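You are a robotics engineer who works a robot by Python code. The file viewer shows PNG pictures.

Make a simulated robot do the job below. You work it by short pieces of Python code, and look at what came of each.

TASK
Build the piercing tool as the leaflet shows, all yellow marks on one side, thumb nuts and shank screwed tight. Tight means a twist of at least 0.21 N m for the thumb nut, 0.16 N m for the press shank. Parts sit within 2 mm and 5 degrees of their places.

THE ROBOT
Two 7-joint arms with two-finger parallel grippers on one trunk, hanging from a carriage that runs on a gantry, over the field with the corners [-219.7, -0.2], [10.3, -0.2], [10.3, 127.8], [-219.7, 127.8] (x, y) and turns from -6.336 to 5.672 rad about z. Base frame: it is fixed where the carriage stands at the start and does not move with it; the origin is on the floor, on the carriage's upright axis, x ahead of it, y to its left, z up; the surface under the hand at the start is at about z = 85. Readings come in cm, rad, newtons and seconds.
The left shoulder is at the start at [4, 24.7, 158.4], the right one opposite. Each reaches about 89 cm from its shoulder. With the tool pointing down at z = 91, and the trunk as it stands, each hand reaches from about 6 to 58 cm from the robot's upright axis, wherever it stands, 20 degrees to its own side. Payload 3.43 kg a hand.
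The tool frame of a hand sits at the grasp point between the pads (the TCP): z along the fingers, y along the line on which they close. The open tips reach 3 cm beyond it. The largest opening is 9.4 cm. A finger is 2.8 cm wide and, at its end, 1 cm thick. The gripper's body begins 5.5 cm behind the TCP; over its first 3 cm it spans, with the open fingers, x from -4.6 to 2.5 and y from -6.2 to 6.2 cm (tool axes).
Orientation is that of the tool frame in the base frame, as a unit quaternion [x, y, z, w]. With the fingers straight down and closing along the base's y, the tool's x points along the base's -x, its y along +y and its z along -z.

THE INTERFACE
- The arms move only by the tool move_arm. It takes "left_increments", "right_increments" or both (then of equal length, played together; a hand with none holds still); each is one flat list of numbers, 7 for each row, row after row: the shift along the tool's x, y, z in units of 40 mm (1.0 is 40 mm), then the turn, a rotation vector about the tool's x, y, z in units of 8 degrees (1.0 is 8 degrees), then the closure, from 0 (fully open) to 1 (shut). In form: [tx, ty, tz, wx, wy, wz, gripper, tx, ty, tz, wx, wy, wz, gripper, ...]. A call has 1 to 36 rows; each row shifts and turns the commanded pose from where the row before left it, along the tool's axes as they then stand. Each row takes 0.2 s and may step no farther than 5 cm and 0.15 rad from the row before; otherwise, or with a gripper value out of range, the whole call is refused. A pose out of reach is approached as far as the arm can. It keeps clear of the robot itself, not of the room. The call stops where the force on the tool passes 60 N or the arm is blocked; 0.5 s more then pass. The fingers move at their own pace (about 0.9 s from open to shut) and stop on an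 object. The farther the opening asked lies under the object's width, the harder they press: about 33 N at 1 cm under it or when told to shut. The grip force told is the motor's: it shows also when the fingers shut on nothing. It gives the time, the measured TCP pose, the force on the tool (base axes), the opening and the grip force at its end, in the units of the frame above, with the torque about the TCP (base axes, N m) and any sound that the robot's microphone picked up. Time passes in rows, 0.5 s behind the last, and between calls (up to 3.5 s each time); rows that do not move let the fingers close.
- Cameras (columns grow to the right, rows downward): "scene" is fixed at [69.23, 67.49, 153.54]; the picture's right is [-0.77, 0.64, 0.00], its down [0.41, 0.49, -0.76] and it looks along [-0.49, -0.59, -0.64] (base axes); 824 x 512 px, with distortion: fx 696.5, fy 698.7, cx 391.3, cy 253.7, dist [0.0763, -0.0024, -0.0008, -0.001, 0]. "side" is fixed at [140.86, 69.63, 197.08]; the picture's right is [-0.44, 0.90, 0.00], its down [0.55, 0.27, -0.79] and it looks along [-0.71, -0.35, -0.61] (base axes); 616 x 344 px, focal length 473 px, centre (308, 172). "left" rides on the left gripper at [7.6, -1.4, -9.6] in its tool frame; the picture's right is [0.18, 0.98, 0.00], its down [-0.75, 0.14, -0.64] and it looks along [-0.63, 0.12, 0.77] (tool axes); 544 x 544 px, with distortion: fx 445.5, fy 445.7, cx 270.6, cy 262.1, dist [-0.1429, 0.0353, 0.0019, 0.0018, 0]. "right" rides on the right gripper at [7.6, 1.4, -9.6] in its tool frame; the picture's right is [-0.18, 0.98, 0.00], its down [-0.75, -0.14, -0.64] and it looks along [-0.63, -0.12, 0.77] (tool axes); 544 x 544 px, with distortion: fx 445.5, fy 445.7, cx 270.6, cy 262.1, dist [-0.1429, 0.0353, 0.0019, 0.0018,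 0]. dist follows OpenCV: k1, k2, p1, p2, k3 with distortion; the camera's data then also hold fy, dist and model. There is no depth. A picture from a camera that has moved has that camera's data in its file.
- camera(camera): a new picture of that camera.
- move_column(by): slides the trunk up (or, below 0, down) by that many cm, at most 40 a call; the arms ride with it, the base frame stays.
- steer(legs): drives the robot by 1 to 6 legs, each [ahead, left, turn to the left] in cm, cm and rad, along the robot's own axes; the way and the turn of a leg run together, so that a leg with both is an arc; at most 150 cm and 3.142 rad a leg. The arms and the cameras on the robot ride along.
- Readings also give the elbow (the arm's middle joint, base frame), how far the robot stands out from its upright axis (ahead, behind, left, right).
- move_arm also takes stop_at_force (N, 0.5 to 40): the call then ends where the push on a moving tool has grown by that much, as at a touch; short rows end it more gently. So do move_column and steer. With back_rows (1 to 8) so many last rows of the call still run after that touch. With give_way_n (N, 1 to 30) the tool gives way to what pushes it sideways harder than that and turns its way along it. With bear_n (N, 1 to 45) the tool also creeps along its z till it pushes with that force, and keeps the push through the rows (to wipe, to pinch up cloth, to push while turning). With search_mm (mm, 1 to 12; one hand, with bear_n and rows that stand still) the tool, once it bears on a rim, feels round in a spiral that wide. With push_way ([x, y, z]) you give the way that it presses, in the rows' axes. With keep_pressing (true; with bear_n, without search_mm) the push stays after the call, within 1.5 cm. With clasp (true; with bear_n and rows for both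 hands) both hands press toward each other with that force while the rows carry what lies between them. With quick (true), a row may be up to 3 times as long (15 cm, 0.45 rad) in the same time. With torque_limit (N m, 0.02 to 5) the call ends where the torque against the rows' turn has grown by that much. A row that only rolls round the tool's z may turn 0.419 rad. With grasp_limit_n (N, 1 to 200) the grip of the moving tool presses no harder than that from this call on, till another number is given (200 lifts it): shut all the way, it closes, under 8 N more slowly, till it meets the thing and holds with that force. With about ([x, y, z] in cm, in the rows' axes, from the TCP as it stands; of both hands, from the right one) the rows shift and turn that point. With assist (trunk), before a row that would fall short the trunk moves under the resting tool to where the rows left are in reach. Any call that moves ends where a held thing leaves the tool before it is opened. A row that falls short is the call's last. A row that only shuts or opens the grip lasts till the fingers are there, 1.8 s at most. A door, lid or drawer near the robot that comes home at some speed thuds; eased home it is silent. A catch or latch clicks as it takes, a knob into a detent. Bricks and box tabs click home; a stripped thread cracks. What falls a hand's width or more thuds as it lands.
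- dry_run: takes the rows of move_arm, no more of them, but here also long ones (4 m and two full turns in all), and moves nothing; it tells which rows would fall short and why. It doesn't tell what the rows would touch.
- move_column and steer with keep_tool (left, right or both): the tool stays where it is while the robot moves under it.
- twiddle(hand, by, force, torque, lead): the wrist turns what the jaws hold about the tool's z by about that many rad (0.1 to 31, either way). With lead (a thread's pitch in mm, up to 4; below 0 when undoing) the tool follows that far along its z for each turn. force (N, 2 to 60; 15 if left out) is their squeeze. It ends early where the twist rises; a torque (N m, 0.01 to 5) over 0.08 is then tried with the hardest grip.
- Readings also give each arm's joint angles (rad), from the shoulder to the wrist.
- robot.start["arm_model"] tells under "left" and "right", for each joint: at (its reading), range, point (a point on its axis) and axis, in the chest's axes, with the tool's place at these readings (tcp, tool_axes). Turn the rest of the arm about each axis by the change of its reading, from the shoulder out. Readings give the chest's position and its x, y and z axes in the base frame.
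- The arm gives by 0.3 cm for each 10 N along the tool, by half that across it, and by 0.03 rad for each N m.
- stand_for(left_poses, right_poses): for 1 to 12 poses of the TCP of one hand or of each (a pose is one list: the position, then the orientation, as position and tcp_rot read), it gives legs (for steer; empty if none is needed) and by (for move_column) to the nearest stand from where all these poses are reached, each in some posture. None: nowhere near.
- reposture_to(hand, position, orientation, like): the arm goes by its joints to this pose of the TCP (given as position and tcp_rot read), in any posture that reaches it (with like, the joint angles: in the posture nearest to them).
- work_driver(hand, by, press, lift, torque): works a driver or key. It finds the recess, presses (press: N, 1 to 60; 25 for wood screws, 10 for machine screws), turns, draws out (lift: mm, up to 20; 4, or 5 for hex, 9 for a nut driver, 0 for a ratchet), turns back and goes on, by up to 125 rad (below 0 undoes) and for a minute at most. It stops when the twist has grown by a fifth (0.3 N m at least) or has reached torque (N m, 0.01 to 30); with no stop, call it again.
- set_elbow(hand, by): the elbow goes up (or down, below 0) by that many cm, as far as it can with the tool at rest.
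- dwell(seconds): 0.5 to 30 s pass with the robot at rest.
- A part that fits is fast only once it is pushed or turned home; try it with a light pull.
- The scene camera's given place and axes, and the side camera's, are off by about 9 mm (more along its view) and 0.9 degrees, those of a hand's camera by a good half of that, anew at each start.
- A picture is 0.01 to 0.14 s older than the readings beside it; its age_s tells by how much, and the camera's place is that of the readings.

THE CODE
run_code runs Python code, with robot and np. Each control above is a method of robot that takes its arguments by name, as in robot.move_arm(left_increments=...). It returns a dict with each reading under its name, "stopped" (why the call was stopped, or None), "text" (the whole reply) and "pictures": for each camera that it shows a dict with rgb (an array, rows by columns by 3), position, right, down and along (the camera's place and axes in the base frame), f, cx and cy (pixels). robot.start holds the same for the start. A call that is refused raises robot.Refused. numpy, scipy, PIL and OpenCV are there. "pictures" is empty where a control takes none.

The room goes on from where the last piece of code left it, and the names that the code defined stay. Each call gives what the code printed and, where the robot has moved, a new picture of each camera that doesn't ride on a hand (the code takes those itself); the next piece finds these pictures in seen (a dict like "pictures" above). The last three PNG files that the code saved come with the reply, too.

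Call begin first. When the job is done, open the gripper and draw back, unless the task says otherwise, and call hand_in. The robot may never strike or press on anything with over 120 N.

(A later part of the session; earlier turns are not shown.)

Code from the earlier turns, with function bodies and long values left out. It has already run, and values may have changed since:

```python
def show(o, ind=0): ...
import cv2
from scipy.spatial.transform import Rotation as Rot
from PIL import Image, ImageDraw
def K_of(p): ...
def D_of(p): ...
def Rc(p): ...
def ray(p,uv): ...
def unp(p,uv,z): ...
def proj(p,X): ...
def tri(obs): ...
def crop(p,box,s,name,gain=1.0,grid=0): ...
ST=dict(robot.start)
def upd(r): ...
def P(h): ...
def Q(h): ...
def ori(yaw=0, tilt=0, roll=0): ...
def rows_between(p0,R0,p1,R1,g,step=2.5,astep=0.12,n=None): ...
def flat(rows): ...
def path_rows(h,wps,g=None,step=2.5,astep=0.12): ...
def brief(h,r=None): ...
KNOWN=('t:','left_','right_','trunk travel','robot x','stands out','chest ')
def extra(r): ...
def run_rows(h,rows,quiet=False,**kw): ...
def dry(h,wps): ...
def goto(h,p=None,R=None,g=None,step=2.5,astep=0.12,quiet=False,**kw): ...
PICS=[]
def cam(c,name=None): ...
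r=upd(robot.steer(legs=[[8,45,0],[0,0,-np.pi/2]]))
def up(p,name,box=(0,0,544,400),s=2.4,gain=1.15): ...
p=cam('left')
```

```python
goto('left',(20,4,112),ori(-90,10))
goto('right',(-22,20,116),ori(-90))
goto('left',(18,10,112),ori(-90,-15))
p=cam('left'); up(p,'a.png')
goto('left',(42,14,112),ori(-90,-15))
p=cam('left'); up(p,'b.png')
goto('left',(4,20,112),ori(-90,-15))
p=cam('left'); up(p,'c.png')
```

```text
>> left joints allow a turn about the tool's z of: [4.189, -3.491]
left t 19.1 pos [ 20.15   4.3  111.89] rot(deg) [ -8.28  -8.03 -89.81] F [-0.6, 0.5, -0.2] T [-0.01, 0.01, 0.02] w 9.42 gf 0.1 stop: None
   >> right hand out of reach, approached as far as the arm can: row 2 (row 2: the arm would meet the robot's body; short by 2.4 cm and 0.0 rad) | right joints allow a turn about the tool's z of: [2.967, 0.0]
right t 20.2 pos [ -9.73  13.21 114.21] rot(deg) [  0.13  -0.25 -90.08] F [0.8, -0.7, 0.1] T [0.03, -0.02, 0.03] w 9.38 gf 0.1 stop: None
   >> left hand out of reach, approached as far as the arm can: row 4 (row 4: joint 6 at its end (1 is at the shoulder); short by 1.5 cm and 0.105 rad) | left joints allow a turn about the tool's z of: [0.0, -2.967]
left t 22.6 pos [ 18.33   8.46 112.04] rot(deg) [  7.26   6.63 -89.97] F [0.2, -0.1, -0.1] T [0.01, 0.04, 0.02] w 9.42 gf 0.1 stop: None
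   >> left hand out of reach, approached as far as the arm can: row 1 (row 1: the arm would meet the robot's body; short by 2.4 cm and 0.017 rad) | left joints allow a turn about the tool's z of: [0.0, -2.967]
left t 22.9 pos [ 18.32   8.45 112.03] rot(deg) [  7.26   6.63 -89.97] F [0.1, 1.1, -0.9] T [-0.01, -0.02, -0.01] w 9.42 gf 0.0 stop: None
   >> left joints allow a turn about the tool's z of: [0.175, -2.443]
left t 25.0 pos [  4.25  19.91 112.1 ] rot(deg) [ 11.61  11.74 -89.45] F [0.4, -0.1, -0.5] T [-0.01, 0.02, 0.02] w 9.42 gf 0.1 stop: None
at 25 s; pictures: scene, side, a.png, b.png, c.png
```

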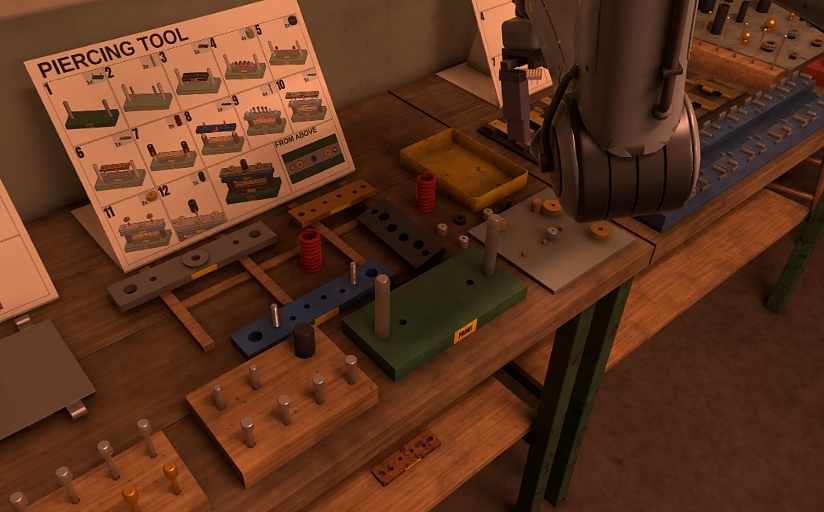

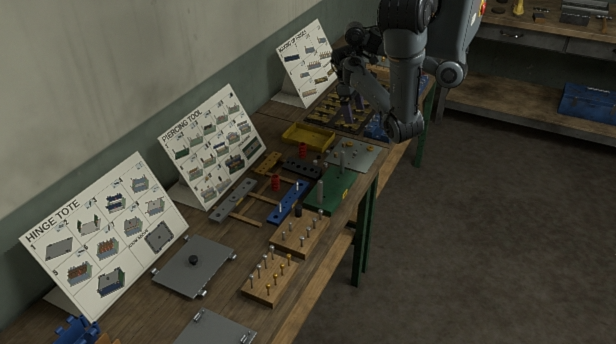

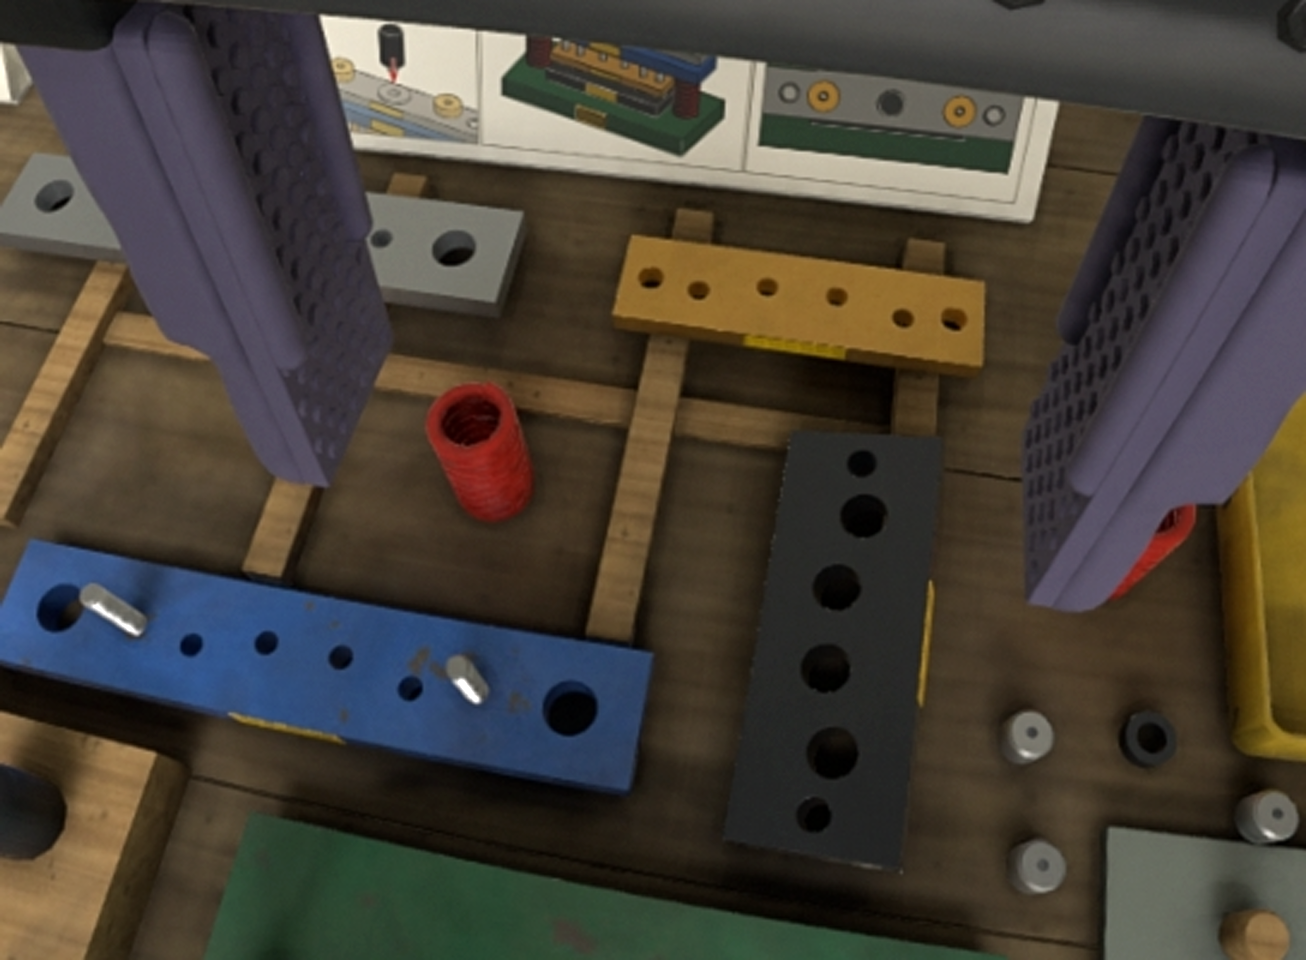

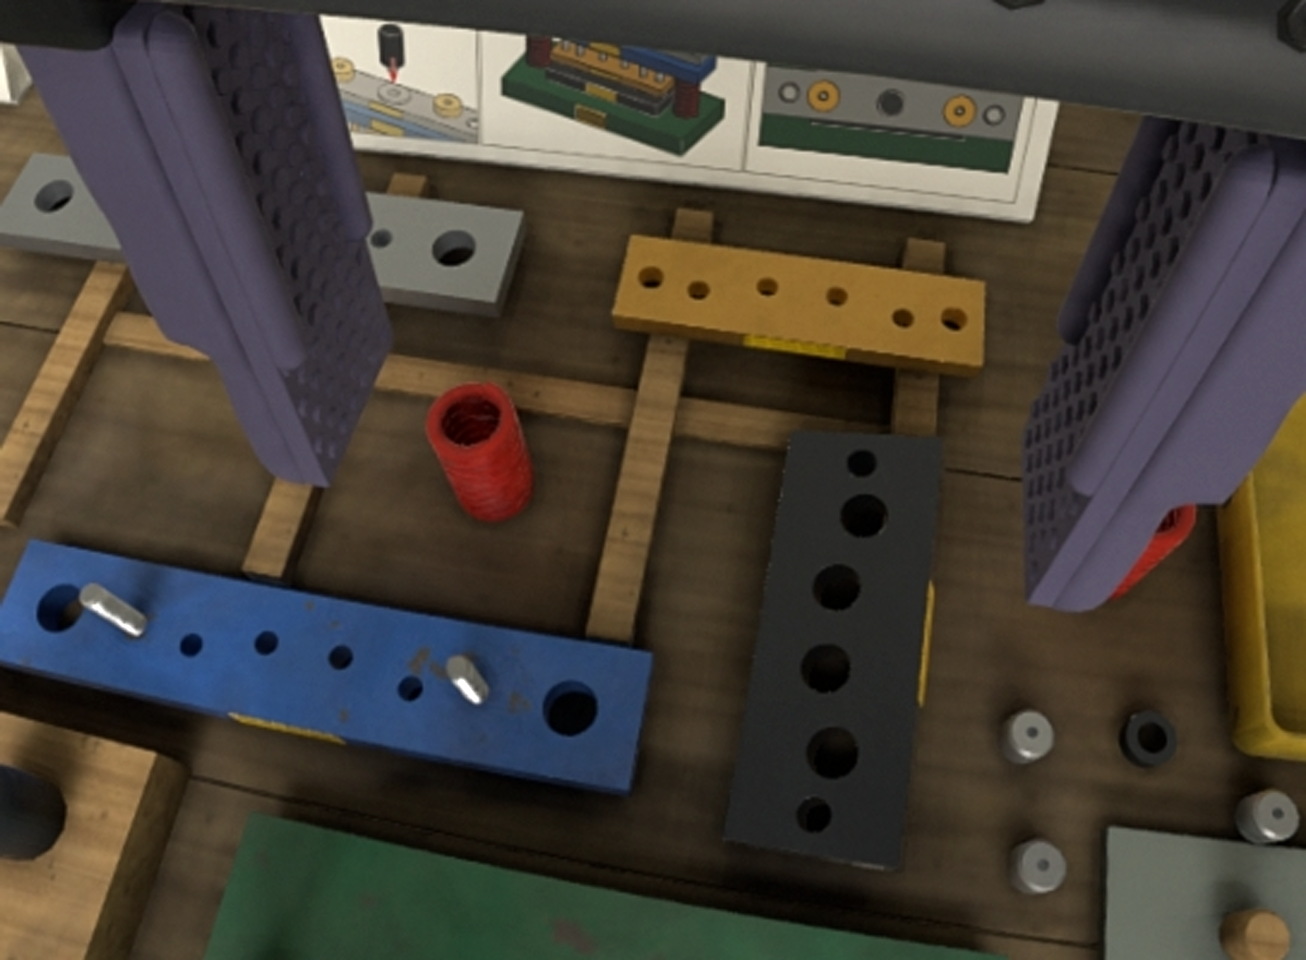

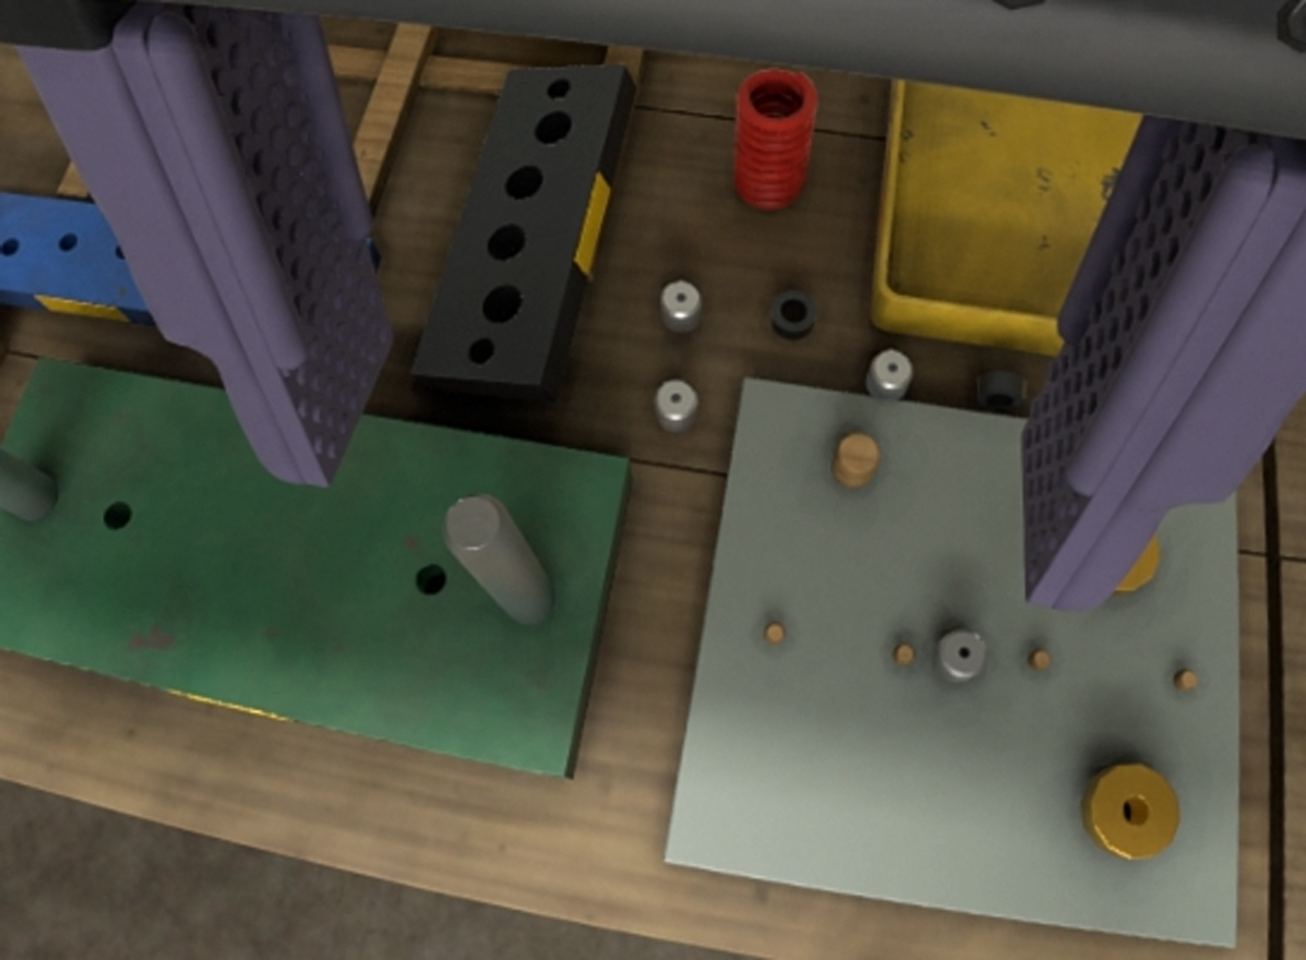

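```python
for p in PICS:
    t=p['R'].inv().apply(p['position']-p['tcp'])
    Rr=p['R'].inv()*Rot.from_matrix(Rc(p))
    print(p['id'],p['cam'],t,np.degrees(Rr.as_rotvec()))
for i in range(4):
    r=upd(robot.dwell(seconds=0.5)); print(r['left_position'],r['left_tcp_rot'],r['left_joint angles'],r['chest position'],r['left_ft_force'])
    p=cam('left'); print(p['position'],p['along'])
```

```text
0 left [ 7.659 -1.484 -9.667] [-33.148 -27.538  76.053]
1 left [ 7.672 -1.348 -9.55 ] [-33.305 -27.744  75.838]
2 left [ 7.575 -1.162 -9.709] [-33.188 -27.71   75.937]
3 left [ 7.533 -1.416 -9.635] [-33.273 -27.488  75.913]
4 left [ 7.748 -1.337 -9.764] [-33.299 -27.718  75.917]
5 left [ 7.747 -1.337 -9.755] [-33.303 -27.725  75.934]
6 left [ 7.727 -1.395 -9.731] [-33.323 -27.648  75.895]
[4.24, 19.9, 112.11] [0.701, 0.701, 0.09, -0.092] [-0.136, -0.122, -0.684, 1.841, -0.03, -2.009, 0.73] [7.82, 45.47, 158.42] [0.2, 0.3, -0.2]
[  2.83  24.79 123.38] [ 0.115 -0.414 -0.903]
[4.24, 19.9, 112.11] [0.701, 0.701, 0.09, -0.092] [-0.136, -0.122, -0.684, 1.841, -0.03, -2.009, 0.73] [7.82, 45.47, 158.42] [0.1, -0.3, 0.2]
[  2.83  24.79 123.38] [ 0.115 -0.414 -0.903]
[4.24, 19.89, 112.11] [0.701, 0.701, 0.09, -0.092] [-0.136, -0.122, -0.684, 1.841, -0.03, -2.009, 0.73] [7.82, 45.47, 158.42] [-0.5, 0.2, 0.9]
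[  2.83  24.79 123.38] [ 0.115 -0.414 -0.903]
[4.25, 19.89, 112.11] [0.701, 0.701, 0.09, -0.092] [-0.136, -0.122, -0.684, 1.841, -0.03, -2.009, 0.73] [7.82, 45.47, 158.42] [0.0, -0.4, -0.4]
[  2.83  24.79 123.38] [ 0.115 -0.414 -0.903]
at 27 s; pictures: scene, side
```

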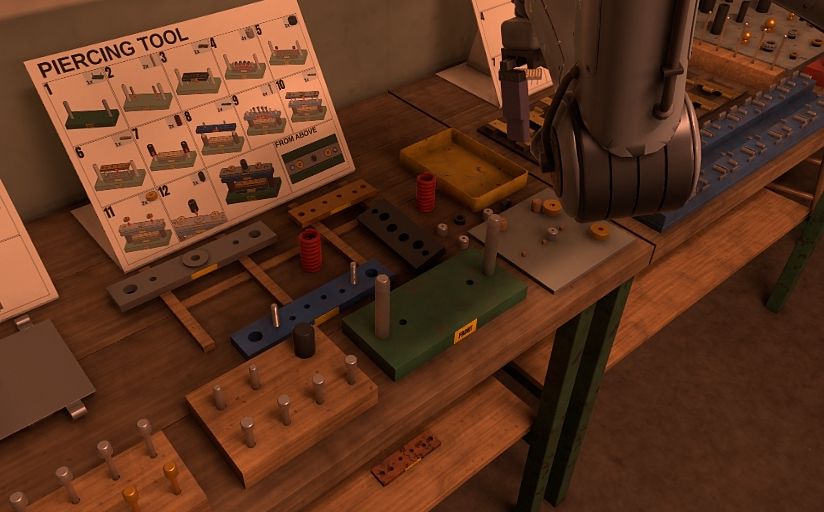

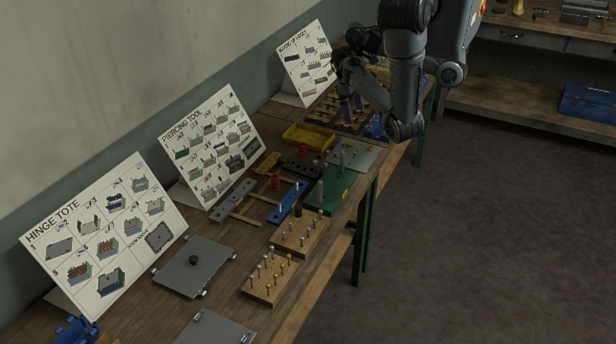

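```python
class Short(Exception): pass
def extra(r):
    ex=[l for l in r['text'].split('\n') if l.strip() and not l.startswith(KNOWN) and 'joints allow a turn' not in l]
    if ex: print('   >>',' | '.join(ex))
    return ex
def ok(h,wps):
    rows=path_rows(h,wps,step=5,astep=0.15)
    if len(rows)>36: rows=path_rows(h,wps,step=12,astep=0.4)
    r=robot.dry_run(**{h+'_increments':flat(rows)})
    good='every row is in reach' in r['text']
    if not good: print('   dry:',r['text'])
    return good
def go(h,p=None,R=None,**kw):
    if not ok(h,[(p,R)]): raise Short()
    r=goto(h,p,R,**kw)
    if r['stopped']: raise Short(r['stopped'])
    return r
r=upd(robot.move_column(by=4)); print(r['text'])
ok('right',[((-9,8,110),ori(-90)),((-25,10,110),ori(-90))])
ok('left',[((10,12,107),ori(-90,0))])
```

```text
t: 28.1
left_position: [4.27, 19.94, 116.05]
left_tcp_rot: [0.701, 0.701, 0.091, -0.092]
left_ft_force: [0.2, 0.4, 0.2]
left_wrist_torque: [0.02, -0.04, 0.03]
left_grip_width: 9.42
left_gripper_force: 0.1
left_joint angles: [-0.14, -0.126, -0.677, 1.838, -0.044, -2.005, 0.737]
left_elbow: [26.34, 43.47, 129.13]
right_position: [-9.79, 13.13, 118.29]
right_tcp_rot: [0.708, 0.707, 0.001, 0.0]
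right_ft_force: [0.6, 0.6, 0.2]
right_wrist_torque: [-0.02, 0.01, -0.05]
right_grip_width: 9.38
right_gripper_force: 0.0
right_joint angles: [-0.281, -0.112, -0.07, 2.147, -0.4, -1.897, 0.407]
right_elbow: [-12.78, 48.14, 129.1]
trunk travel left (down, up): [-77.7, 0.4]
robot x, y, heading: [7.66, 45.36, -1.576]
stands out: [37.5, 9.4, 31.0, 31.0]
chest position: [7.75, 45.31, 162.32]
chest axes: [[-0.0107, -0.9999, 0.0], [0.9999, -0.0107, 0.0], [0.0, 0.0, 1.0]]
at 28 s; pictures: scene, side
```

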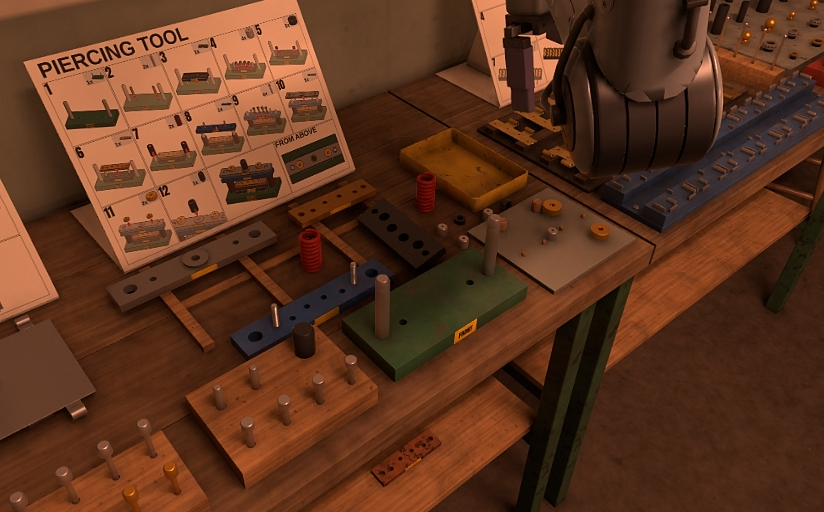

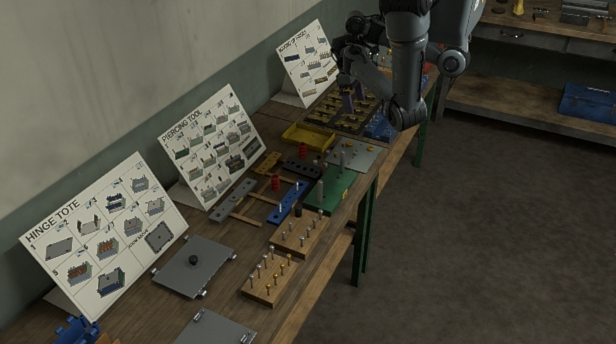

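```python
go('left',(10,12,107),ori(-90,0))
go('right',(-9,8,110),ori(-90)); go('right',(-27,10,110),ori(-90))
CAL_L=[]
def look(h,tgt,yaw,z,tilt=0,roll=0,ahead=None):
    R=ori(yaw,tilt,roll)
    # put the target on a ray 25 deg off the tool z
    camo=np.array([7.6,0,-9.6]); d=R.apply([-np.sin(np.radians(25)),0,np.cos(np.radians(25))])
    cz=z+R.apply(camo)[2]
    c=np.array(tgt,float)-d*((tgt[2]-cz)/d[2])
    return c-R.apply(camo),R
for tgt,yaw,z,tilt,roll in [((15,10,86),-90,105,0,0),((15,10,86),-45,105,0,0),((15,10,86),0,105,0,0),((15,10,86),30,107,10,0),((25,10,86),0,105,-10,0),((30,10,86),-45,105,10,0),((30,10,86),-90,105,15,10),((30,10,86),-135,105,0,0),((25,10,86),-180,105,0,0),((15,10,86),-180,105,10,0),((15,10,86),-135,105,0,-10),((5,12,86),-135,105,0,0),((0,15,86),-90,104,0,0),((42,15,86),-90,104,0,0),((42,15,86),-45,104,0,0),((42,15,86),-135,104,0,0)]:
    pp,R=look('left',tgt,yaw,z,tilt,roll)
    try:
        go('left',pp,R,quiet=True)
    except Short as e:
        print('skip',tgt,yaw,e); continue
    p=cam('left'); CAL_L.append(p); print(p['id'],P('left'),ST['left_joint angles'])
def sheet(ps,name,n=4,s=0.6,box=(0,0,544,400)):
    ims=[np.array(crop(p,box,s,None).rotate(180)) for p in ps]
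    while len(ims)%n: ims.append(np.zeros_like(ims[0]))
    Image.fromarray(np.vstack([np.hstack(ims[i:i+n]) for i in range(0,len(ims),n)])).save(name)
sheet(CAL_L,'a.png')
```

```text
left t 29.8 pos [  9.99  11.87 106.95] rot(deg) [ -0.38   0.   -90.  ] F [-0.5, -0.1, 0.2] T [0.01, -0.01, -0.02] w 9.42 gf 0.1 stop: None
right t 31.1 pos [ -9.11   8.05 109.73] rot(deg) [  0.13   0.13 -90.16] F [0.3, -0.3, 0.3] T [0.0, 0.0, -0.03] w 9.38 gf 0.1 stop: None
right t 33.2 pos [-26.82  10.1  110.09] rot(deg) [  0.25   0.13 -90.  ] F [-0.2, 0.2, 0.3] T [-0.02, 0.01, 0.0] w 9.38 gf 0.0 stop: None
11 [ 14.9   15.8  105.28] [-0.208, 0.133, -0.555, 1.778, -0.082, -1.532, 0.661]
12 [ 10.9   14.12 104.87] [-0.103, 0.072, -0.716, 1.653, 0.326, -1.529, 1.189]
13 [  9.37  10.04 104.84] [0.007, -0.049, -0.721, 1.491, 0.689, -1.518, 1.618]
14 [  5.41   4.4  107.23] [0.283, -0.154, -0.787, 1.194, 0.464, -1.686, 2.426]
15 [ 22.62  10.02 104.81] [-0.232, -0.185, -0.009, 1.73, 0.014, -1.504, 1.532]
16 [ 23.03  17.05 104.86] [-0.218, 0.431, -0.686, 1.894, 0.003, -1.442, 1.566]
17 [ 33.6   22.07 104.96] [-0.574, 0.796, -0.319, 2.032, -0.482, -0.771, 1.218]
18 [ 34.34  14.27 105.02] [0.047, 0.689, -0.529, 1.738, -1.325, -0.937, 1.114]
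19 [ 30.71   9.97 105.01] [0.304, 0.66, -0.791, 1.621, -1.307, -0.867, 0.45]
20 [ 24.7   10.   104.87] [0.283, 0.6, -0.778, 1.618, -1.222, -0.771, 0.391]
21 [ 16.97  16.55 105.16] [0.03, 0.302, -0.723, 1.724, -1.162, -1.491, 1.127]
22 [  8.83  16.04 105.02] [0.031, 0.056, -0.6, 1.55, -1.196, -1.497, 1.019]
23 [  0.21  20.13 103.97] [0.049, 0.01, -0.916, 1.482, -0.602, -1.491, 1.529]
24 [ 41.97  20.52 103.94] [-0.403, 0.328, 0.225, 1.805, -1.297, -1.169, 1.196]
25 [ 38.32  18.55 104.12] [-0.358, 0.042, 0.347, 1.819, -1.141, -1.391, 1.62]
26 [ 45.63  18.71 103.95] [-0.346, 0.564, 0.089, 1.728, -1.271, -0.986, 0.548]
at 65 s; pictures: scene, side, a.png
```

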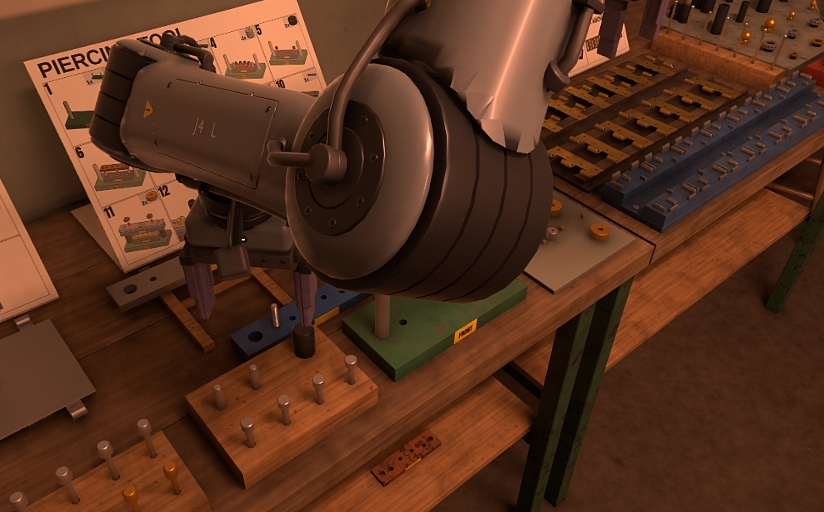

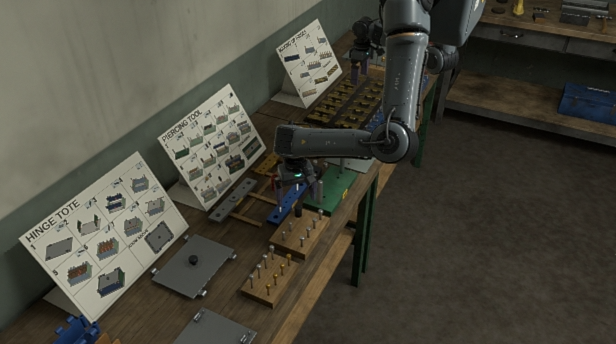

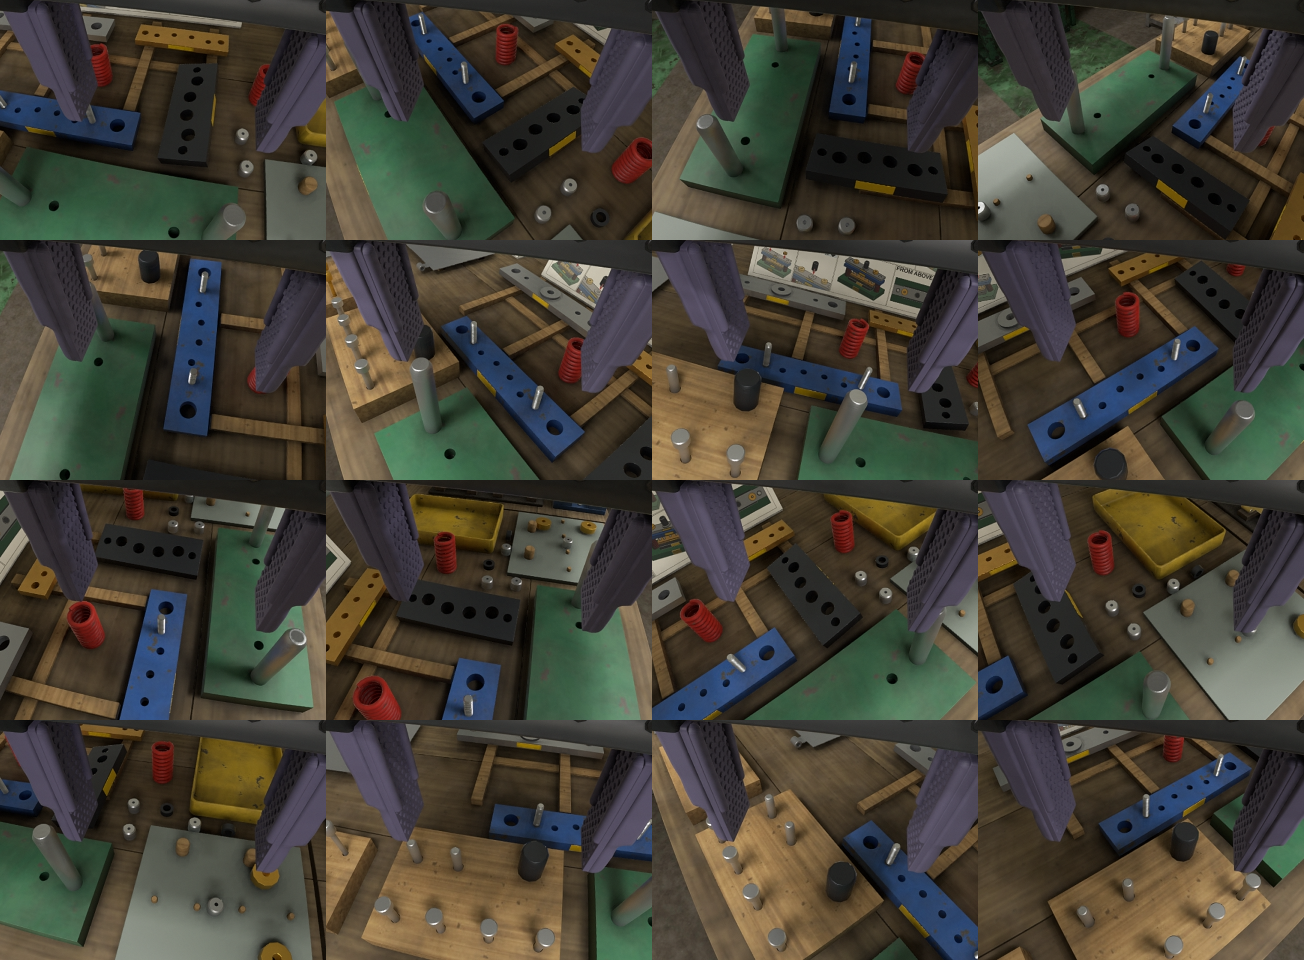

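```python
from scipy.optimize import least_squares
def finger_mask(c):
    m=np.ones((544,544),np.uint8)*255
    if c=='left':
        cv2.fillPoly(m,[np.array([[0,150],[125,135],[128,270],[95,360],[0,360]]),np.array([[370,235],[400,188],[440,190],[544,350],[544,420],[400,420]]),np.array([[0,335],[544,392],[544,544],[0,544]])],0)
    else:
        cv2.fillPoly(m,[np.array([[544,160],[410,128],[408,260],[445,360],[544,360]]),np.array([[158,250],[125,183],[90,190],[0,320],[0,420],[125,420]]),np.array([[544,322],[0,385],[0,544],[544,544]])],0)
    return m
def ortho(p,x0,x1,y0,y1,z,res=0.05,mask=False):
    xs=np.arange(x0,x1,res);ys=np.arange(y1,y0,-res)
    X,Y=np.meshgrid(xs,ys); W=np.c_[X.ravel(),Y.ravel(),np.full(X.size,z)]
    c=(W-p['position'])@Rc(p); bad=c[:,2]<1
    n=c[:,:2]/np.maximum(c[:,2:],1e-3); r2=(n**2).sum(1); bad|=r2>1.0
    k1,k2,p1,p2,k3=D_of(p); f=1+k1*r2+k2*r2**2+k3*r2**3
    u=(n[:,0]*f+2*p1*n[:,0]*n[:,1]+p2*(r2+2*n[:,0]**2))*p['f']+p['cx']
    v=(n[:,1]*f+p1*(r2+2*n[:,1]**2)+2*p2*n[:,0]*n[:,1])*p.get('fy',p['f'])+p['cy']
    u[bad]=-10;v[bad]=-10
    u=u.reshape(X.shape).astype(np.float32);v=v.reshape(X.shape).astype(np.float32)
    im=cv2.remap(p['rgb'],u,v,cv2.INTER_CUBIC)
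    if mask: return im,cv2.remap(finger_mask(p['cam']),u,v,cv2.INTER_NEAREST),u,v
    return im
sift=cv2.SIFT_create(contrastThreshold=0.012)
def feats(p):
    im,m,u,v=ortho(p,-15,60,-20,32,87,0.06,True)
    g=cv2.cvtColor(im,cv2.COLOR_RGB2GRAY); g=(255*(g/255.)**0.6).astype(np.uint8)
    m=cv2.erode(m,np.ones((9,9),np.uint8))
    kp=sift.detect(g,m)
    seen_=set();k2=[]
    for k in kp:
        key=(round(k.pt[0],1),round(k.pt[1],1))
        if key in seen_ or k.size>22: continue
        seen_.add(key);k.angle=0;k2.append(k)
    kp,de=sift.compute(g,k2)
    pts=np.array([k.pt for k in kp],np.float32)-0.25
    uu=cv2.remap(u,pts[:,0:1],pts[:,1:2],cv2.INTER_LINEAR)[:,0];vv=cv2.remap(v,pts[:,0:1],pts[:,1:2],cv2.INTER_LINEAR)[:,0]
    p['ft']=(pts*0.06,np.c_[uu,vv],de)
def match(ps):
    M=[]
    for i,a in enumerate(ps):
        for j in range(i+1,len(ps)):
            b=ps[j]
            D=np.linalg.norm(a['ft'][0][:,None]-b['ft'][0][None],axis=2)
            d=np.sqrt(np.maximum((a['ft'][2]**2).sum(1)[:,None]+(b['ft'][2]**2).sum(1)[None]-2*a['ft'][2]@b['ft'][2].T,0))
            d[D>3.0]=1e4
            o=np.argsort(d,1)[:,:2]
            for k in range(len(d)):
                l=o[k,0]
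                if d[k,l]<230 and d[k,l]<0.72*d[k,o[k,1]] and d[:,l].argmin()==k: M.append((i,k,j,l))
    return M
for p in CAL_L: feats(p)
print([len(p['ft'][0]) for p in CAL_L])
M=match(CAL_L); print(len(M))
def normd(p,uv):
    n=cv2.undistortPointsIter(np.array(uv,float).reshape(-1,1,2),K_of(p),D_of(p),None,None,(3,50,1e-9)).reshape(-1,2)
    d=np.c_[n,np.ones(len(n))]; return d/np.linalg.norm(d,axis=1,keepdims=True)
def prep(ps,M):
    I=np.array([m[0] for m in M]);J=np.array([m[2] for m in M])
    A=np.array([normd(ps[m[0]],ps[m[0]]['ft'][1][m[1]])[0] for m in M]);B=np.array([normd(ps[m[2]],ps[m[2]]['ft'][1][m[3]])[0] for m in M])
    return I,J,A,B
def gaps(Os,Rs,I,J,A,B):
    a=np.einsum('nij,nj->ni',Rs[I],A);b=np.einsum('nij,nj->ni',Rs[J],B)
    n=np.cross(a,b);n/=np.linalg.norm(n,axis=1,keepdims=True)
    return ((Os[J]-Os[I])*n).sum(1)
dat=prep(CAL_L,M)
O0=np.array([p['position'] for p in CAL_L]);R0=np.array([Rc(p) for p in CAL_L])
def f(x):
    return gaps(O0+R0@x[:3],R0@Rot.from_rotvec(x[3:6]).as_matrix(),*dat)
s=least_squares(f,np.zeros(6),loss='cauchy',f_scale=0.1); s=least_squares(f,s.x,loss='cauchy',f_scale=0.03)
print(s.x[:3],np.degrees(s.x[3:]),np.median(abs(f(np.zeros(6)))),np.median(abs(f(s.x))))
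# the same from the TCP readings
Ot=np.array([p['tcp'] for p in CAL_L]);Rt=np.array([p['R'].as_matrix() for p in CAL_L])
Rm=Rot.from_matrix(np.einsum('nji,njk->nik',Rt,R0)).mean().as_matrix(); tm=np.einsum('nji,nj->ni',Rt,O0-Ot).mean(0)
print(tm,Rm)
def f2(x):
    return gaps(Ot+Rt@(tm+Rm@x[:3]),Rt@Rm@Rot.from_rotvec(x[3:6]).as_matrix(),*dat)
s2=least_squares(f2,s.x,loss='cauchy',f_scale=0.05)
print(s2.x[:3],np.degrees(s2.x[3:]),np.median(abs(f2(s2.x))))
```

```text
[732, 774, 704, 870, 568, 932, 1075, 822, 857, 905, 948, 658, 609, 740, 663, 738]
2987
[ 0.446 -0.165 -0.13 ] [ 0.11  -0.157 -0.237] 0.2342036874696487 0.1050315497448902
[ 7.697 -1.374 -9.719] [[ 0.184 -0.754 -0.631]
 [ 0.983  0.141  0.118]
 [ 0.    -0.642  0.767]]
[ 0.405 -0.235 -0.408] [-0.222 -0.121 -0.278] 0.0841867623042918
at 65 s; pictures: none, as the robot has not moved
```

```python
def tracks_from(ps,M,keep):
    par={}
    def fd(a):
        while par.setdefault(a,a)!=a: a=par[a]
        return a
    for m,k in zip(M,keep):
        if k: par[fd((m[0],m[1]))]=fd((m[2],m[3]))
    T={}
    for a in list(par): T.setdefault(fd(a),[]).append(a)
    return [t for t in T.values() if len({a[0] for a in t})==len(t)]
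n=len(CAL_L)
def poses(x):
    d=x.reshape(-1,6)
    return O1+d[:,:3], Rot.from_rotvec(d[:,3:]).as_matrix()@R1
O1=O0+R0@s.x[:3];R1=R0@Rot.from_rotvec(s.x[3:6]).as_matrix()
def f3(x):
    O,R=poses(x); d=x.reshape(-1,6)
    return np.r_[gaps(O,R,*dat)/0.025,(d[:,:3]/0.3).ravel(),(d[:,3:]/0.01).ravel()]
s3=least_squares(f3,np.zeros(6*n),loss='cauchy',f_scale=3); s3=least_squares(f3,s3.x,loss='cauchy',f_scale=1)
O3,R3=poses(s3.x); g=gaps(O3,R3,*dat); print(np.median(abs(g)),(abs(g)<0.06).mean())
TR=tracks_from(CAL_L,M,abs(g)<0.07); print(len(TR),np.bincount([len(t) for t in TR]))
def ba(ps,TR,O,R,iters=8,sp=0.3,sr=0.01,fixed=None):
    # poses free with weak priors; points eliminated by Schur complement
    n=len(ps);O=O.copy();R=R.copy();Op=O.copy();Rp=R.copy()
    ci=np.array([a[0] for t in TR for a in t]);pi=np.array([k for k,t in enumerate(TR) for a in t])
    d=np.array([normd(ps[a[0]],ps[a[0]]['ft'][1][a[1]])[0] for t in TR for a in t]);uv=d[:,:2]/d[:,2:]
    w=np.einsum('nij,nj->ni',R[ci],d);Mx=np.eye(3)-w[:,:,None]*w[:,None,:]
    A=np.zeros((len(TR),3,3));b=np.zeros((len(TR),3));np.add.at(A,pi,Mx);np.add.at(b,pi,np.einsum('nij,nj->ni',Mx,O[ci]))
    X=np.linalg.solve(A+1e-6*np.eye(3),b[...,None])[...,0]
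    for it in range(iters):
        v=X[pi]-O[ci];c=np.einsum('nji,nj->ni',R[ci],v);e=(c[:,:2]/c[:,2:]-uv)*445
        Jc=np.zeros((len(c),2,3));Jc[:,0,0]=Jc[:,1,1]=1/c[:,2];Jc[:,:,2]=-c[:,:2]/c[:,2:]**2;Jc*=445
        JX=Jc@R[ci].transpose(0,2,1)
        vx=np.zeros((len(c),3,3));vx[:,0,1]=-v[:,2];vx[:,0,2]=v[:,1];vx[:,1,0]=v[:,2];vx[:,1,2]=-v[:,0];vx[:,2,0]=-v[:,1];vx[:,2,1]=v[:,0]
        JP=np.concatenate([-JX,JX@vx],2)
        wt=1/(1+(e**2).sum(1)/0.5**2)/0.35**2
        U=np.zeros((n,6,6));np.add.at(U,ci,wt[:,None,None]*JP.transpose(0,2,1)@JP)
        V=np.zeros((len(X),3,3));np.add.at(V,pi,wt[:,None,None]*JX.transpose(0,2,1)@JX);V+=1e-3*np.eye(3)
        W=np.zeros((len(X),n,6,3));W[pi,ci]=wt[:,None,None]*JP.transpose(0,2,1)@JX;W=W.reshape(len(X),6*n,3)
        gp=np.zeros((n,6));np.add.at(gp,ci,wt[:,None]*np.einsum('nij,ni->nj',JP,e));gx=np.zeros((len(X),3));np.add.at(gx,pi,wt[:,None]*np.einsum('nij,ni->nj',JX,e))
        pw=np.r_[[1/sp**2]*3,[1/sr**2]*3];dp=np.c_[O-Op,Rot.from_matrix(R@Rp.transpose(0,2,1)).as_rotvec()]
        H=np.zeros((6*n,6*n))
        for i in range(n):H[6*i:6*i+6,6*i:6*i+6]=U[i]+np.diag(pw)
        Vi=np.linalg.inv(V);WV=W@Vi
        H-=WV.transpose(1,0,2).reshape(6*n,-1)@W.transpose(1,0,2).reshape(6*n,-1).T
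        gg=(gp+dp*pw).ravel()-np.einsum('pij,pj->i',WV,gx)
        dx=-np.linalg.solve(H,gg)
        X-=np.einsum('pij,pj->pi',Vi,gx+np.einsum('pij,i->pj',W,dx))
        dx=dx.reshape(n,6);O+=dx[:,:3];R=Rot.from_rotvec(dx[:,3:]).as_matrix()@R
    print('BA median px',np.median(np.linalg.norm(e,axis=1)))
    return O,R,X
O4,R4,X4=ba(CAL_L,TR,O3,R3,15)
def handeye(O,R,Ob,Rb,t0,Rm0):
    def f(x):
        G=Rot.from_rotvec(x[6:9]).as_matrix();c=O.mean(0)
        Oa=(O-c)@G.T*(1+x[12])+c+x[9:12];Ra=G@R
        Rmm=Rm0@Rot.from_rotvec(x[3:6]).as_matrix()
        Rtool=Ra@Rmm.T;Pt=Oa-Rtool@(t0+x[:3])
        return np.c_[(Pt-Ob)/0.08,Rot.from_matrix(Rtool@Rb.transpose(0,2,1)).as_rotvec()/0.002].ravel()
    s=least_squares(f,np.zeros(13));r=f(s.x).reshape(-1,6)
    print('t',t0+s.x[:3],'rot',np.degrees(s.x[3:6]),'glob',np.degrees(s.x[6:9]),s.x[9:]);return s.x,np.c_[r[:,:3]*0.08,np.degrees(r[:,3:]*0.002)]
x,r1=handeye(O4,R4,Ot,Rt,tm,Rm); print(r1, r1.std(0))
Rb=R0@Rm.T;x,r2=handeye(O4,R4,O0-Rb@tm,Rb,tm,Rm); print(r2, r2.std(0))
```

```text
9.688864962444286e-06 1.0
1058 [  0   0 697 218  82  30  10   7   6   5   0   2   1]
BA median px 10.131471566308615
t [  7.824  -1.523 -13.568] rot [ 0.48   0.79  -1.008] glob [0.17  0.024 1.232] [   6.222   -4.129    3.381 -170.845]
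[[ 0.736 -0.023  0.035 -0.178  1.949 -1.098]
 [-0.401 -0.513 -0.207 -0.07   0.243 -0.102]
 [ 0.084 -0.606 -0.064  0.161 -0.484 -0.21 ]
 [-0.1   -0.726 -0.888  0.605 -0.186 -0.241]
 [-1.346 -0.171 -0.386  0.36  -0.747 -0.117]
 [ 0.984 -0.458  0.47   0.309  1.066 -0.763]
 [-0.212 -0.477  0.033  0.033  0.376 -0.06 ]
 [-0.118 -0.149  0.443  0.1    0.277 -0.157]
 [-0.948  0.869  0.289 -0.241 -0.714  0.305]
 [-0.36   0.379  0.765 -0.166  1.718 -0.197]
 [-2.17  -0.332  0.624  0.735 -5.486  3.563]
 [ 0.787  0.011 -0.868 -2.057  2.442 -0.613]
 [ 2.011  1.462 -0.047 -0.134  0.452  0.422]
 [ 0.338  0.457 -0.155  0.026 -0.079  0.063]
 [ 0.071  0.208 -0.31   0.     0.354 -0.38 ]
 [ 0.645  0.068  0.267  0.16   0.217  0.221]] [0.952 0.562 0.462 0.589 1.692 0.984]
t [  7.748  -1.461 -13.43 ] rot [ 0.502  0.771 -0.993] glob [0.208 0.041 1.207] [   6.332   -4.221    3.247 -170.327]
[[ 0.687  0.01   0.085 -0.255  2.017 -1.015]
 [-0.458 -0.438 -0.161 -0.131  0.276 -0.114]
 [ 0.132 -0.544 -0.118  0.333 -0.492 -0.179]
 [-0.051 -0.698 -0.979  0.527 -0.392 -0.309]
 [-1.395 -0.295 -0.399  0.308 -0.694 -0.183]
 [ 0.981 -0.403  0.543  0.162  1.12  -0.887]
 [-0.157 -0.485  0.067  0.128  0.432 -0.106]
 [ 0.032 -0.128  0.45   0.195  0.346 -0.052]
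 [-0.947  0.844  0.198 -0.385 -0.666  0.374]
 [-0.383  0.351  0.678 -0.291  1.823 -0.058]
 [-2.207 -0.348  0.581  0.741 -5.492  3.598]
 [ 0.816 -0.041 -0.927 -2.045  2.467 -0.791]
 [ 1.967  1.409  0.101 -0.087  0.417  0.48 ]
 [ 0.363  0.457 -0.202  0.056 -0.148  0.021]
 [ 0.117  0.179 -0.166  0.07   0.361 -0.377]
 [ 0.503  0.129  0.25   0.19   0.022  0.184]] [0.951 0.541 0.468 0.594 1.71  1.003]
at 65 s; pictures: none, as the robot has not moved
```

```python
def spread(O): return np.sqrt(((O-O.mean(0))**2).sum(1).mean())
def free_fit(O1,R1,dat):
    def poses(x):
        d=x.reshape(-1,6);O=O1+d[:,:3];O=(O-O.mean(0))*spread(O1)/spread(O)+O.mean(0)
        return O, Rot.from_rotvec(d[:,3:]).as_matrix()@R1
    def f3(x):
        O,R=poses(x); d=x.reshape(-1,6)
        return np.r_[gaps(O,R,*dat)/0.025,(d[:,:3]/0.2).ravel(),(d[:,3:]/0.01).ravel()]
    x=np.zeros(6*len(O1))
    for fs in (4,2,1): x=least_squares(f3,x,loss='cauchy',f_scale=fs).x
    return poses(x)
O3,R3=free_fit(O1,R1,dat); g=gaps(O3,R3,*dat); print(np.median(abs(g)),(abs(g)<0.06).mean(), abs(O3-O1).max())
TR=tracks_from(CAL_L,M,abs(g)<0.07); print(len(TR),np.bincount([len(t) for t in TR]))
O4,R4,X4=ba(CAL_L,TR,O3,R3,15)
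x,r1=handeye(O4,R4,Ot,Rt,tm,Rm); print(r1, r1.std(0))
Rb=R0@Rm.T;x,r2=handeye(O4,R4,O0-Rb@tm,Rb,tm,Rm); print(r2, r2.std(0))
```

```text
0.026433414431317 0.6417810512219618 0.20991317974200996
847 [  0   0 570 168  60  25   7   3   5   6   0   2   1]
BA median px 0.13961751431042763
t [ 8.254 -1.024 -9.878] rot [-0.236 -0.246 -0.242] glob [-0.174 -0.071 -0.028] [-0.103  0.195  0.152  0.009]
[[ 0.081 -0.002 -0.035  0.102 -0.11  -0.049]
 [ 0.034 -0.039 -0.189  0.051  0.002  0.061]
 [ 0.01  -0.079  0.055 -0.037  0.014  0.051]
 [-0.059  0.039  0.028 -0.073  0.232  0.109]
 [ 0.002  0.044  0.019  0.085  0.057  0.023]
 [ 0.059 -0.089 -0.025  0.099 -0.107  0.103]
 [-0.005  0.041  0.09   0.003 -0.131 -0.038]
 [-0.07  -0.007  0.062 -0.015 -0.118 -0.172]
 [-0.092 -0.044  0.087  0.168 -0.119 -0.048]
 [ 0.07  -0.06   0.096  0.082  0.101 -0.228]
 [ 0.08   0.055 -0.015  0.047  0.195 -0.042]
 [-0.035  0.041  0.035 -0.042  0.039  0.08 ]
 [-0.034  0.041 -0.192 -0.25   0.082  0.081]
 [-0.098  0.038  0.004 -0.023 -0.064  0.029]
 [ 0.018  0.015 -0.033 -0.075  0.088  0.013]
 [ 0.04   0.003  0.014 -0.054  0.113  0.045]] [0.058 0.046 0.083 0.096 0.112 0.092]
t [ 8.177 -0.965 -9.723] rot [-0.215 -0.261 -0.232] glob [-0.136 -0.055 -0.047] [0.003 0.104 0.    0.006]
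[[ 0.03   0.028  0.013  0.023 -0.044  0.031]
 [-0.024  0.032 -0.143 -0.01   0.034  0.049]
 [ 0.061 -0.02   0.002  0.135  0.005  0.082]
 [-0.011  0.061 -0.066 -0.149  0.023  0.043]
 [-0.045 -0.081  0.004  0.03   0.109 -0.042]
 [ 0.052 -0.032  0.047 -0.046 -0.057 -0.023]
 [ 0.051  0.039  0.122  0.097 -0.077 -0.084]
 [ 0.077  0.015  0.071  0.08  -0.049 -0.068]
 [-0.094 -0.066 -0.003  0.027 -0.072  0.021]
 [ 0.048 -0.086  0.012 -0.044  0.204 -0.091]
 [ 0.048  0.042 -0.056  0.058  0.191 -0.003]
 [-0.007 -0.017 -0.024 -0.026  0.066 -0.1  ]
 [-0.071 -0.009 -0.045 -0.204  0.047  0.138]
 [-0.074  0.041 -0.043  0.008 -0.134 -0.013]
 [ 0.061 -0.013  0.111 -0.006  0.094  0.016]
 [-0.103  0.067 -0.001 -0.023 -0.083  0.008]] [0.06  0.047 0.065 0.082 0.096 0.063]
at 65 s; pictures: none, as the robot has not moved
```

```python
MOUNT0={'left':(tm.copy(),Rm.copy())}
def avg_pose(p):
    t0,Rm0=MOUNT0[p['cam']]
    if 'raw' not in p: p['raw']=(np.array(p['position']),Rc(p))
    o,Rr=p['raw']; Rb=Rr@Rm0.T; Pb=o-Rb@t0
    R=Rot.from_matrix([Rb,p['R'].as_matrix()]).mean()
    return (Pb+p['tcp'])/2,R
def setpose(p,O,R):
    p['position']=np.array(O);p['right'],p['down'],p['along']=R[:,0].copy(),R[:,1].copy(),R[:,2].copy()
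av=[avg_pose(p) for p in CAL_L]
Oa=np.array([a[0] for a in av]);Ra=np.array([a[1].as_matrix() for a in av])
x,r1=handeye(O4,R4,Oa,Ra,tm,Rm);print(r1.std(0))
MOUNT={'left':(tm+x[:3],Rm@Rot.from_rotvec(x[3:6]).as_matrix())}
def calib(p):
    Pt,Rt=avg_pose(p);t,Rm=MOUNT[p['cam']]
    p['tcpa'],p['Ra']=Pt,Rt
    setpose(p,Pt+Rt.apply(t),Rt.as_matrix()@Rm)
for p in PICS: calib(p)
_cam=cam
def cam(c,name=None):
    p=_cam(c,name); p['q']=ST.get(c+'_joint angles'); p['chest']=(ST['chest position'],ST['chest axes'])
    if c in MOUNT: calib(p)
    return p
go('left',(20,14,106),ori(-90),quiet=True)
V=[]
for tgt,yaw,z,tilt in [((-6,13,86),-135,101,0),((-6,14,86),-90,97,0),((2,8,86),-90,101,0)]:
    pp,R=look('left',tgt,yaw,z,tilt)
    go('left',(pp[0],pp[1],104),R,quiet=True); go('left',pp,R); V.append(cam('left')); go('left',(pp[0],pp[1],104),R,quiet=True)
for p,nm in zip(V,'abc'): up(p,nm+'.png',gain=1.5)
```

```text
t [ 8.215 -0.994 -9.801] rot [-0.225 -0.253 -0.237] glob [-0.155 -0.063 -0.038] [-0.05   0.149  0.076  0.008]
[0.049 0.039 0.065 0.077 0.095 0.067]
left t 71.4 pos [ -3.19  15.79 100.93] rot(deg) [  -0.44    0.   -135.18] F [0.0, 0.1, -0.2] T [-0.01, -0.01, -0.01] w 9.42 gf 0.0 stop: None
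   dry: left hand would fall short: row 2 (row 2: the arm would meet the robot's body; short by 2.2 cm and 0.0 rad; the last pose is in reach with the trunk moved by -5.0 cm; with assist the robot looks for a place from which the rows are in reach)
Traceback (most recent call last):
  File "code14", line 29, in <module>
    go('left',(pp[0],pp[1],104),R,quiet=True); go('left',pp,R); V.append(cam('left')); go('left',(pp[0],pp[1],104),R,quiet=True)
                                               ~~^^^^^^^^^^^^^
  File "code9", line 15, in go
    if not ok(h,[(p,R)]): raise Short()
                          ^^^^^^^^^^^^^
Short
at 75 s; pictures: scene, side
```

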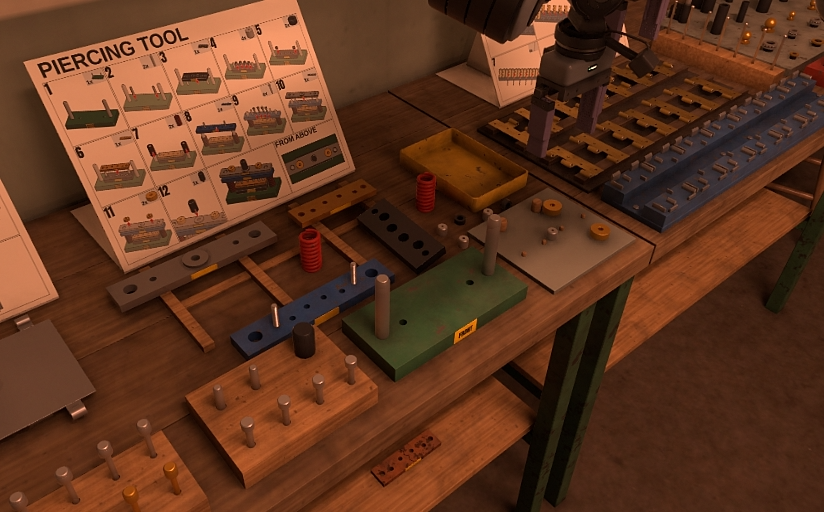

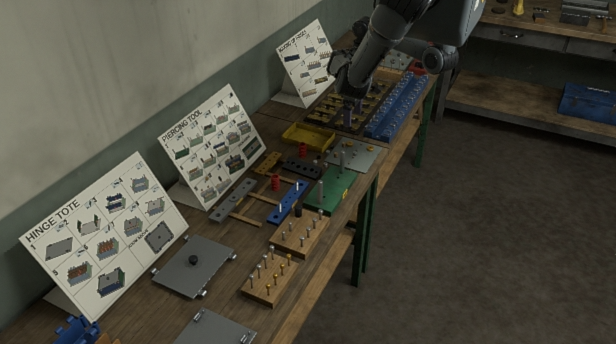

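```python
go('left',(15,14,106),ori(-90),quiet=True)
go('left',(48,18,107),ori(-90))
CAL_R=[]
for tgt,yaw,z,tilt,roll in [((-8,14,86),-90,104,0,0),((-6,14,86),-90,97,0,0),((-4,13,86),-45,99,0,0),((-2,12,86),0,101,0,0),((2,10,86),-90,103,0,0),((2,10,86),-135,103,0,0),((-2,12,86),-180,104,0,0),((8,10,86),-180,104,-8,0),((15,10,86),-135,105,0,8),((15,10,86),-90,105,10,0),((15,10,86),-45,105,0,-8),((15,12,86),0,105,0,0),((22,14,86),-20,105,15,0),((10,10,86),20,105,10,0)]:
    pp,R=look('right',tgt,yaw,z,tilt,roll)
    try:
        if P('right')[2]<103: go('right',(P('right')[0],P('right')[1],104),quiet=True)
        go('right',(pp[0],pp[1],max(104,z)),R,quiet=True)
        if z<104: go('right',pp,R,quiet=True)
    except Short as e:
        print('skip',tgt,yaw,e); continue
    p=cam('right'); CAL_R.append(p); print(p['id'],P('right'),ST['right_joint angles'])
sheet(CAL_R,'a.png')
up(CAL_R[1],'b.png',gain=1.4);up(CAL_R[2],'c.png',gain=1.4)
```

```text
left t 81.2 pos [ 48.07  17.82 107.11] rot(deg) [  0.13  -0.25 -89.84] F [0.4, 0.5, -0.5] T [0.0, 0.02, 0.03] w 9.42 gf 0.1 stop: None
28 [ -8.02  19.19 104.13] [-0.394, 0.169, -0.316, 1.883, -0.239, -1.456, 0.578]
29 [-6.12 16.02 97.05] [-0.227, 0.155, -0.412, 1.567, -0.18, -1.29, 0.599]
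30 [-6.13 14.98 98.78] [-0.166, 0.202, -0.41, 1.583, -0.508, -1.325, 0.143]
31 [ -5.83  12.02 100.85] [-0.026, 0.211, -0.407, 1.531, -0.908, -1.339, -0.267]
32 [  2.01  14.78 103.04] [-0.136, 0.108, -0.592, 1.655, -0.15, -1.485, 0.737]
33 [  5.38  13.23 102.93] [-0.077, 0.03, -0.7, 1.56, 0.265, -1.475, 1.213]
34 [  3.3   12.1  104.07] [-0.066, 0.0, -0.696, 1.564, 0.644, -1.497, 1.613]
35 [ 10.65  10.02 103.95] [-0.049, -0.155, -0.564, 1.443, 0.227, -1.408, 1.89]
   dry: right hand would fall short: row 4, 5, 6 (row 4: the arm would meet the robot's body; short by 1.7 cm and 0.14 rad; the last pose is in reach with the trunk moved by -20.0 cm; with assist the robot looks for a place from which the rows are in reach)
skip (15, 10, 86) -135 
36 [ 14.92  19.67 105.1 ] [0.143, 0.134, -1.211, 1.592, -0.164, -1.45, 1.368]
37 [  9.05  12.43 105.07] [0.037, -0.113, -0.405, 1.41, -0.977, -1.52, 0.592]
38 [  9.23  11.93 104.62] [0.208, 0.01, -0.7, 1.36, -1.161, -1.422, 0.262]
39 [ 10.49  18.14 105.29] [0.047, 0.253, -0.874, 1.695, -0.773, -1.162, 0.443]
40 [  0.77   6.73 105.07] [0.393, 0.241, -0.716, 1.312, -1.358, -0.953, 0.04]
at 114 s; pictures: scene, side, a.png, b.png, c.png
```

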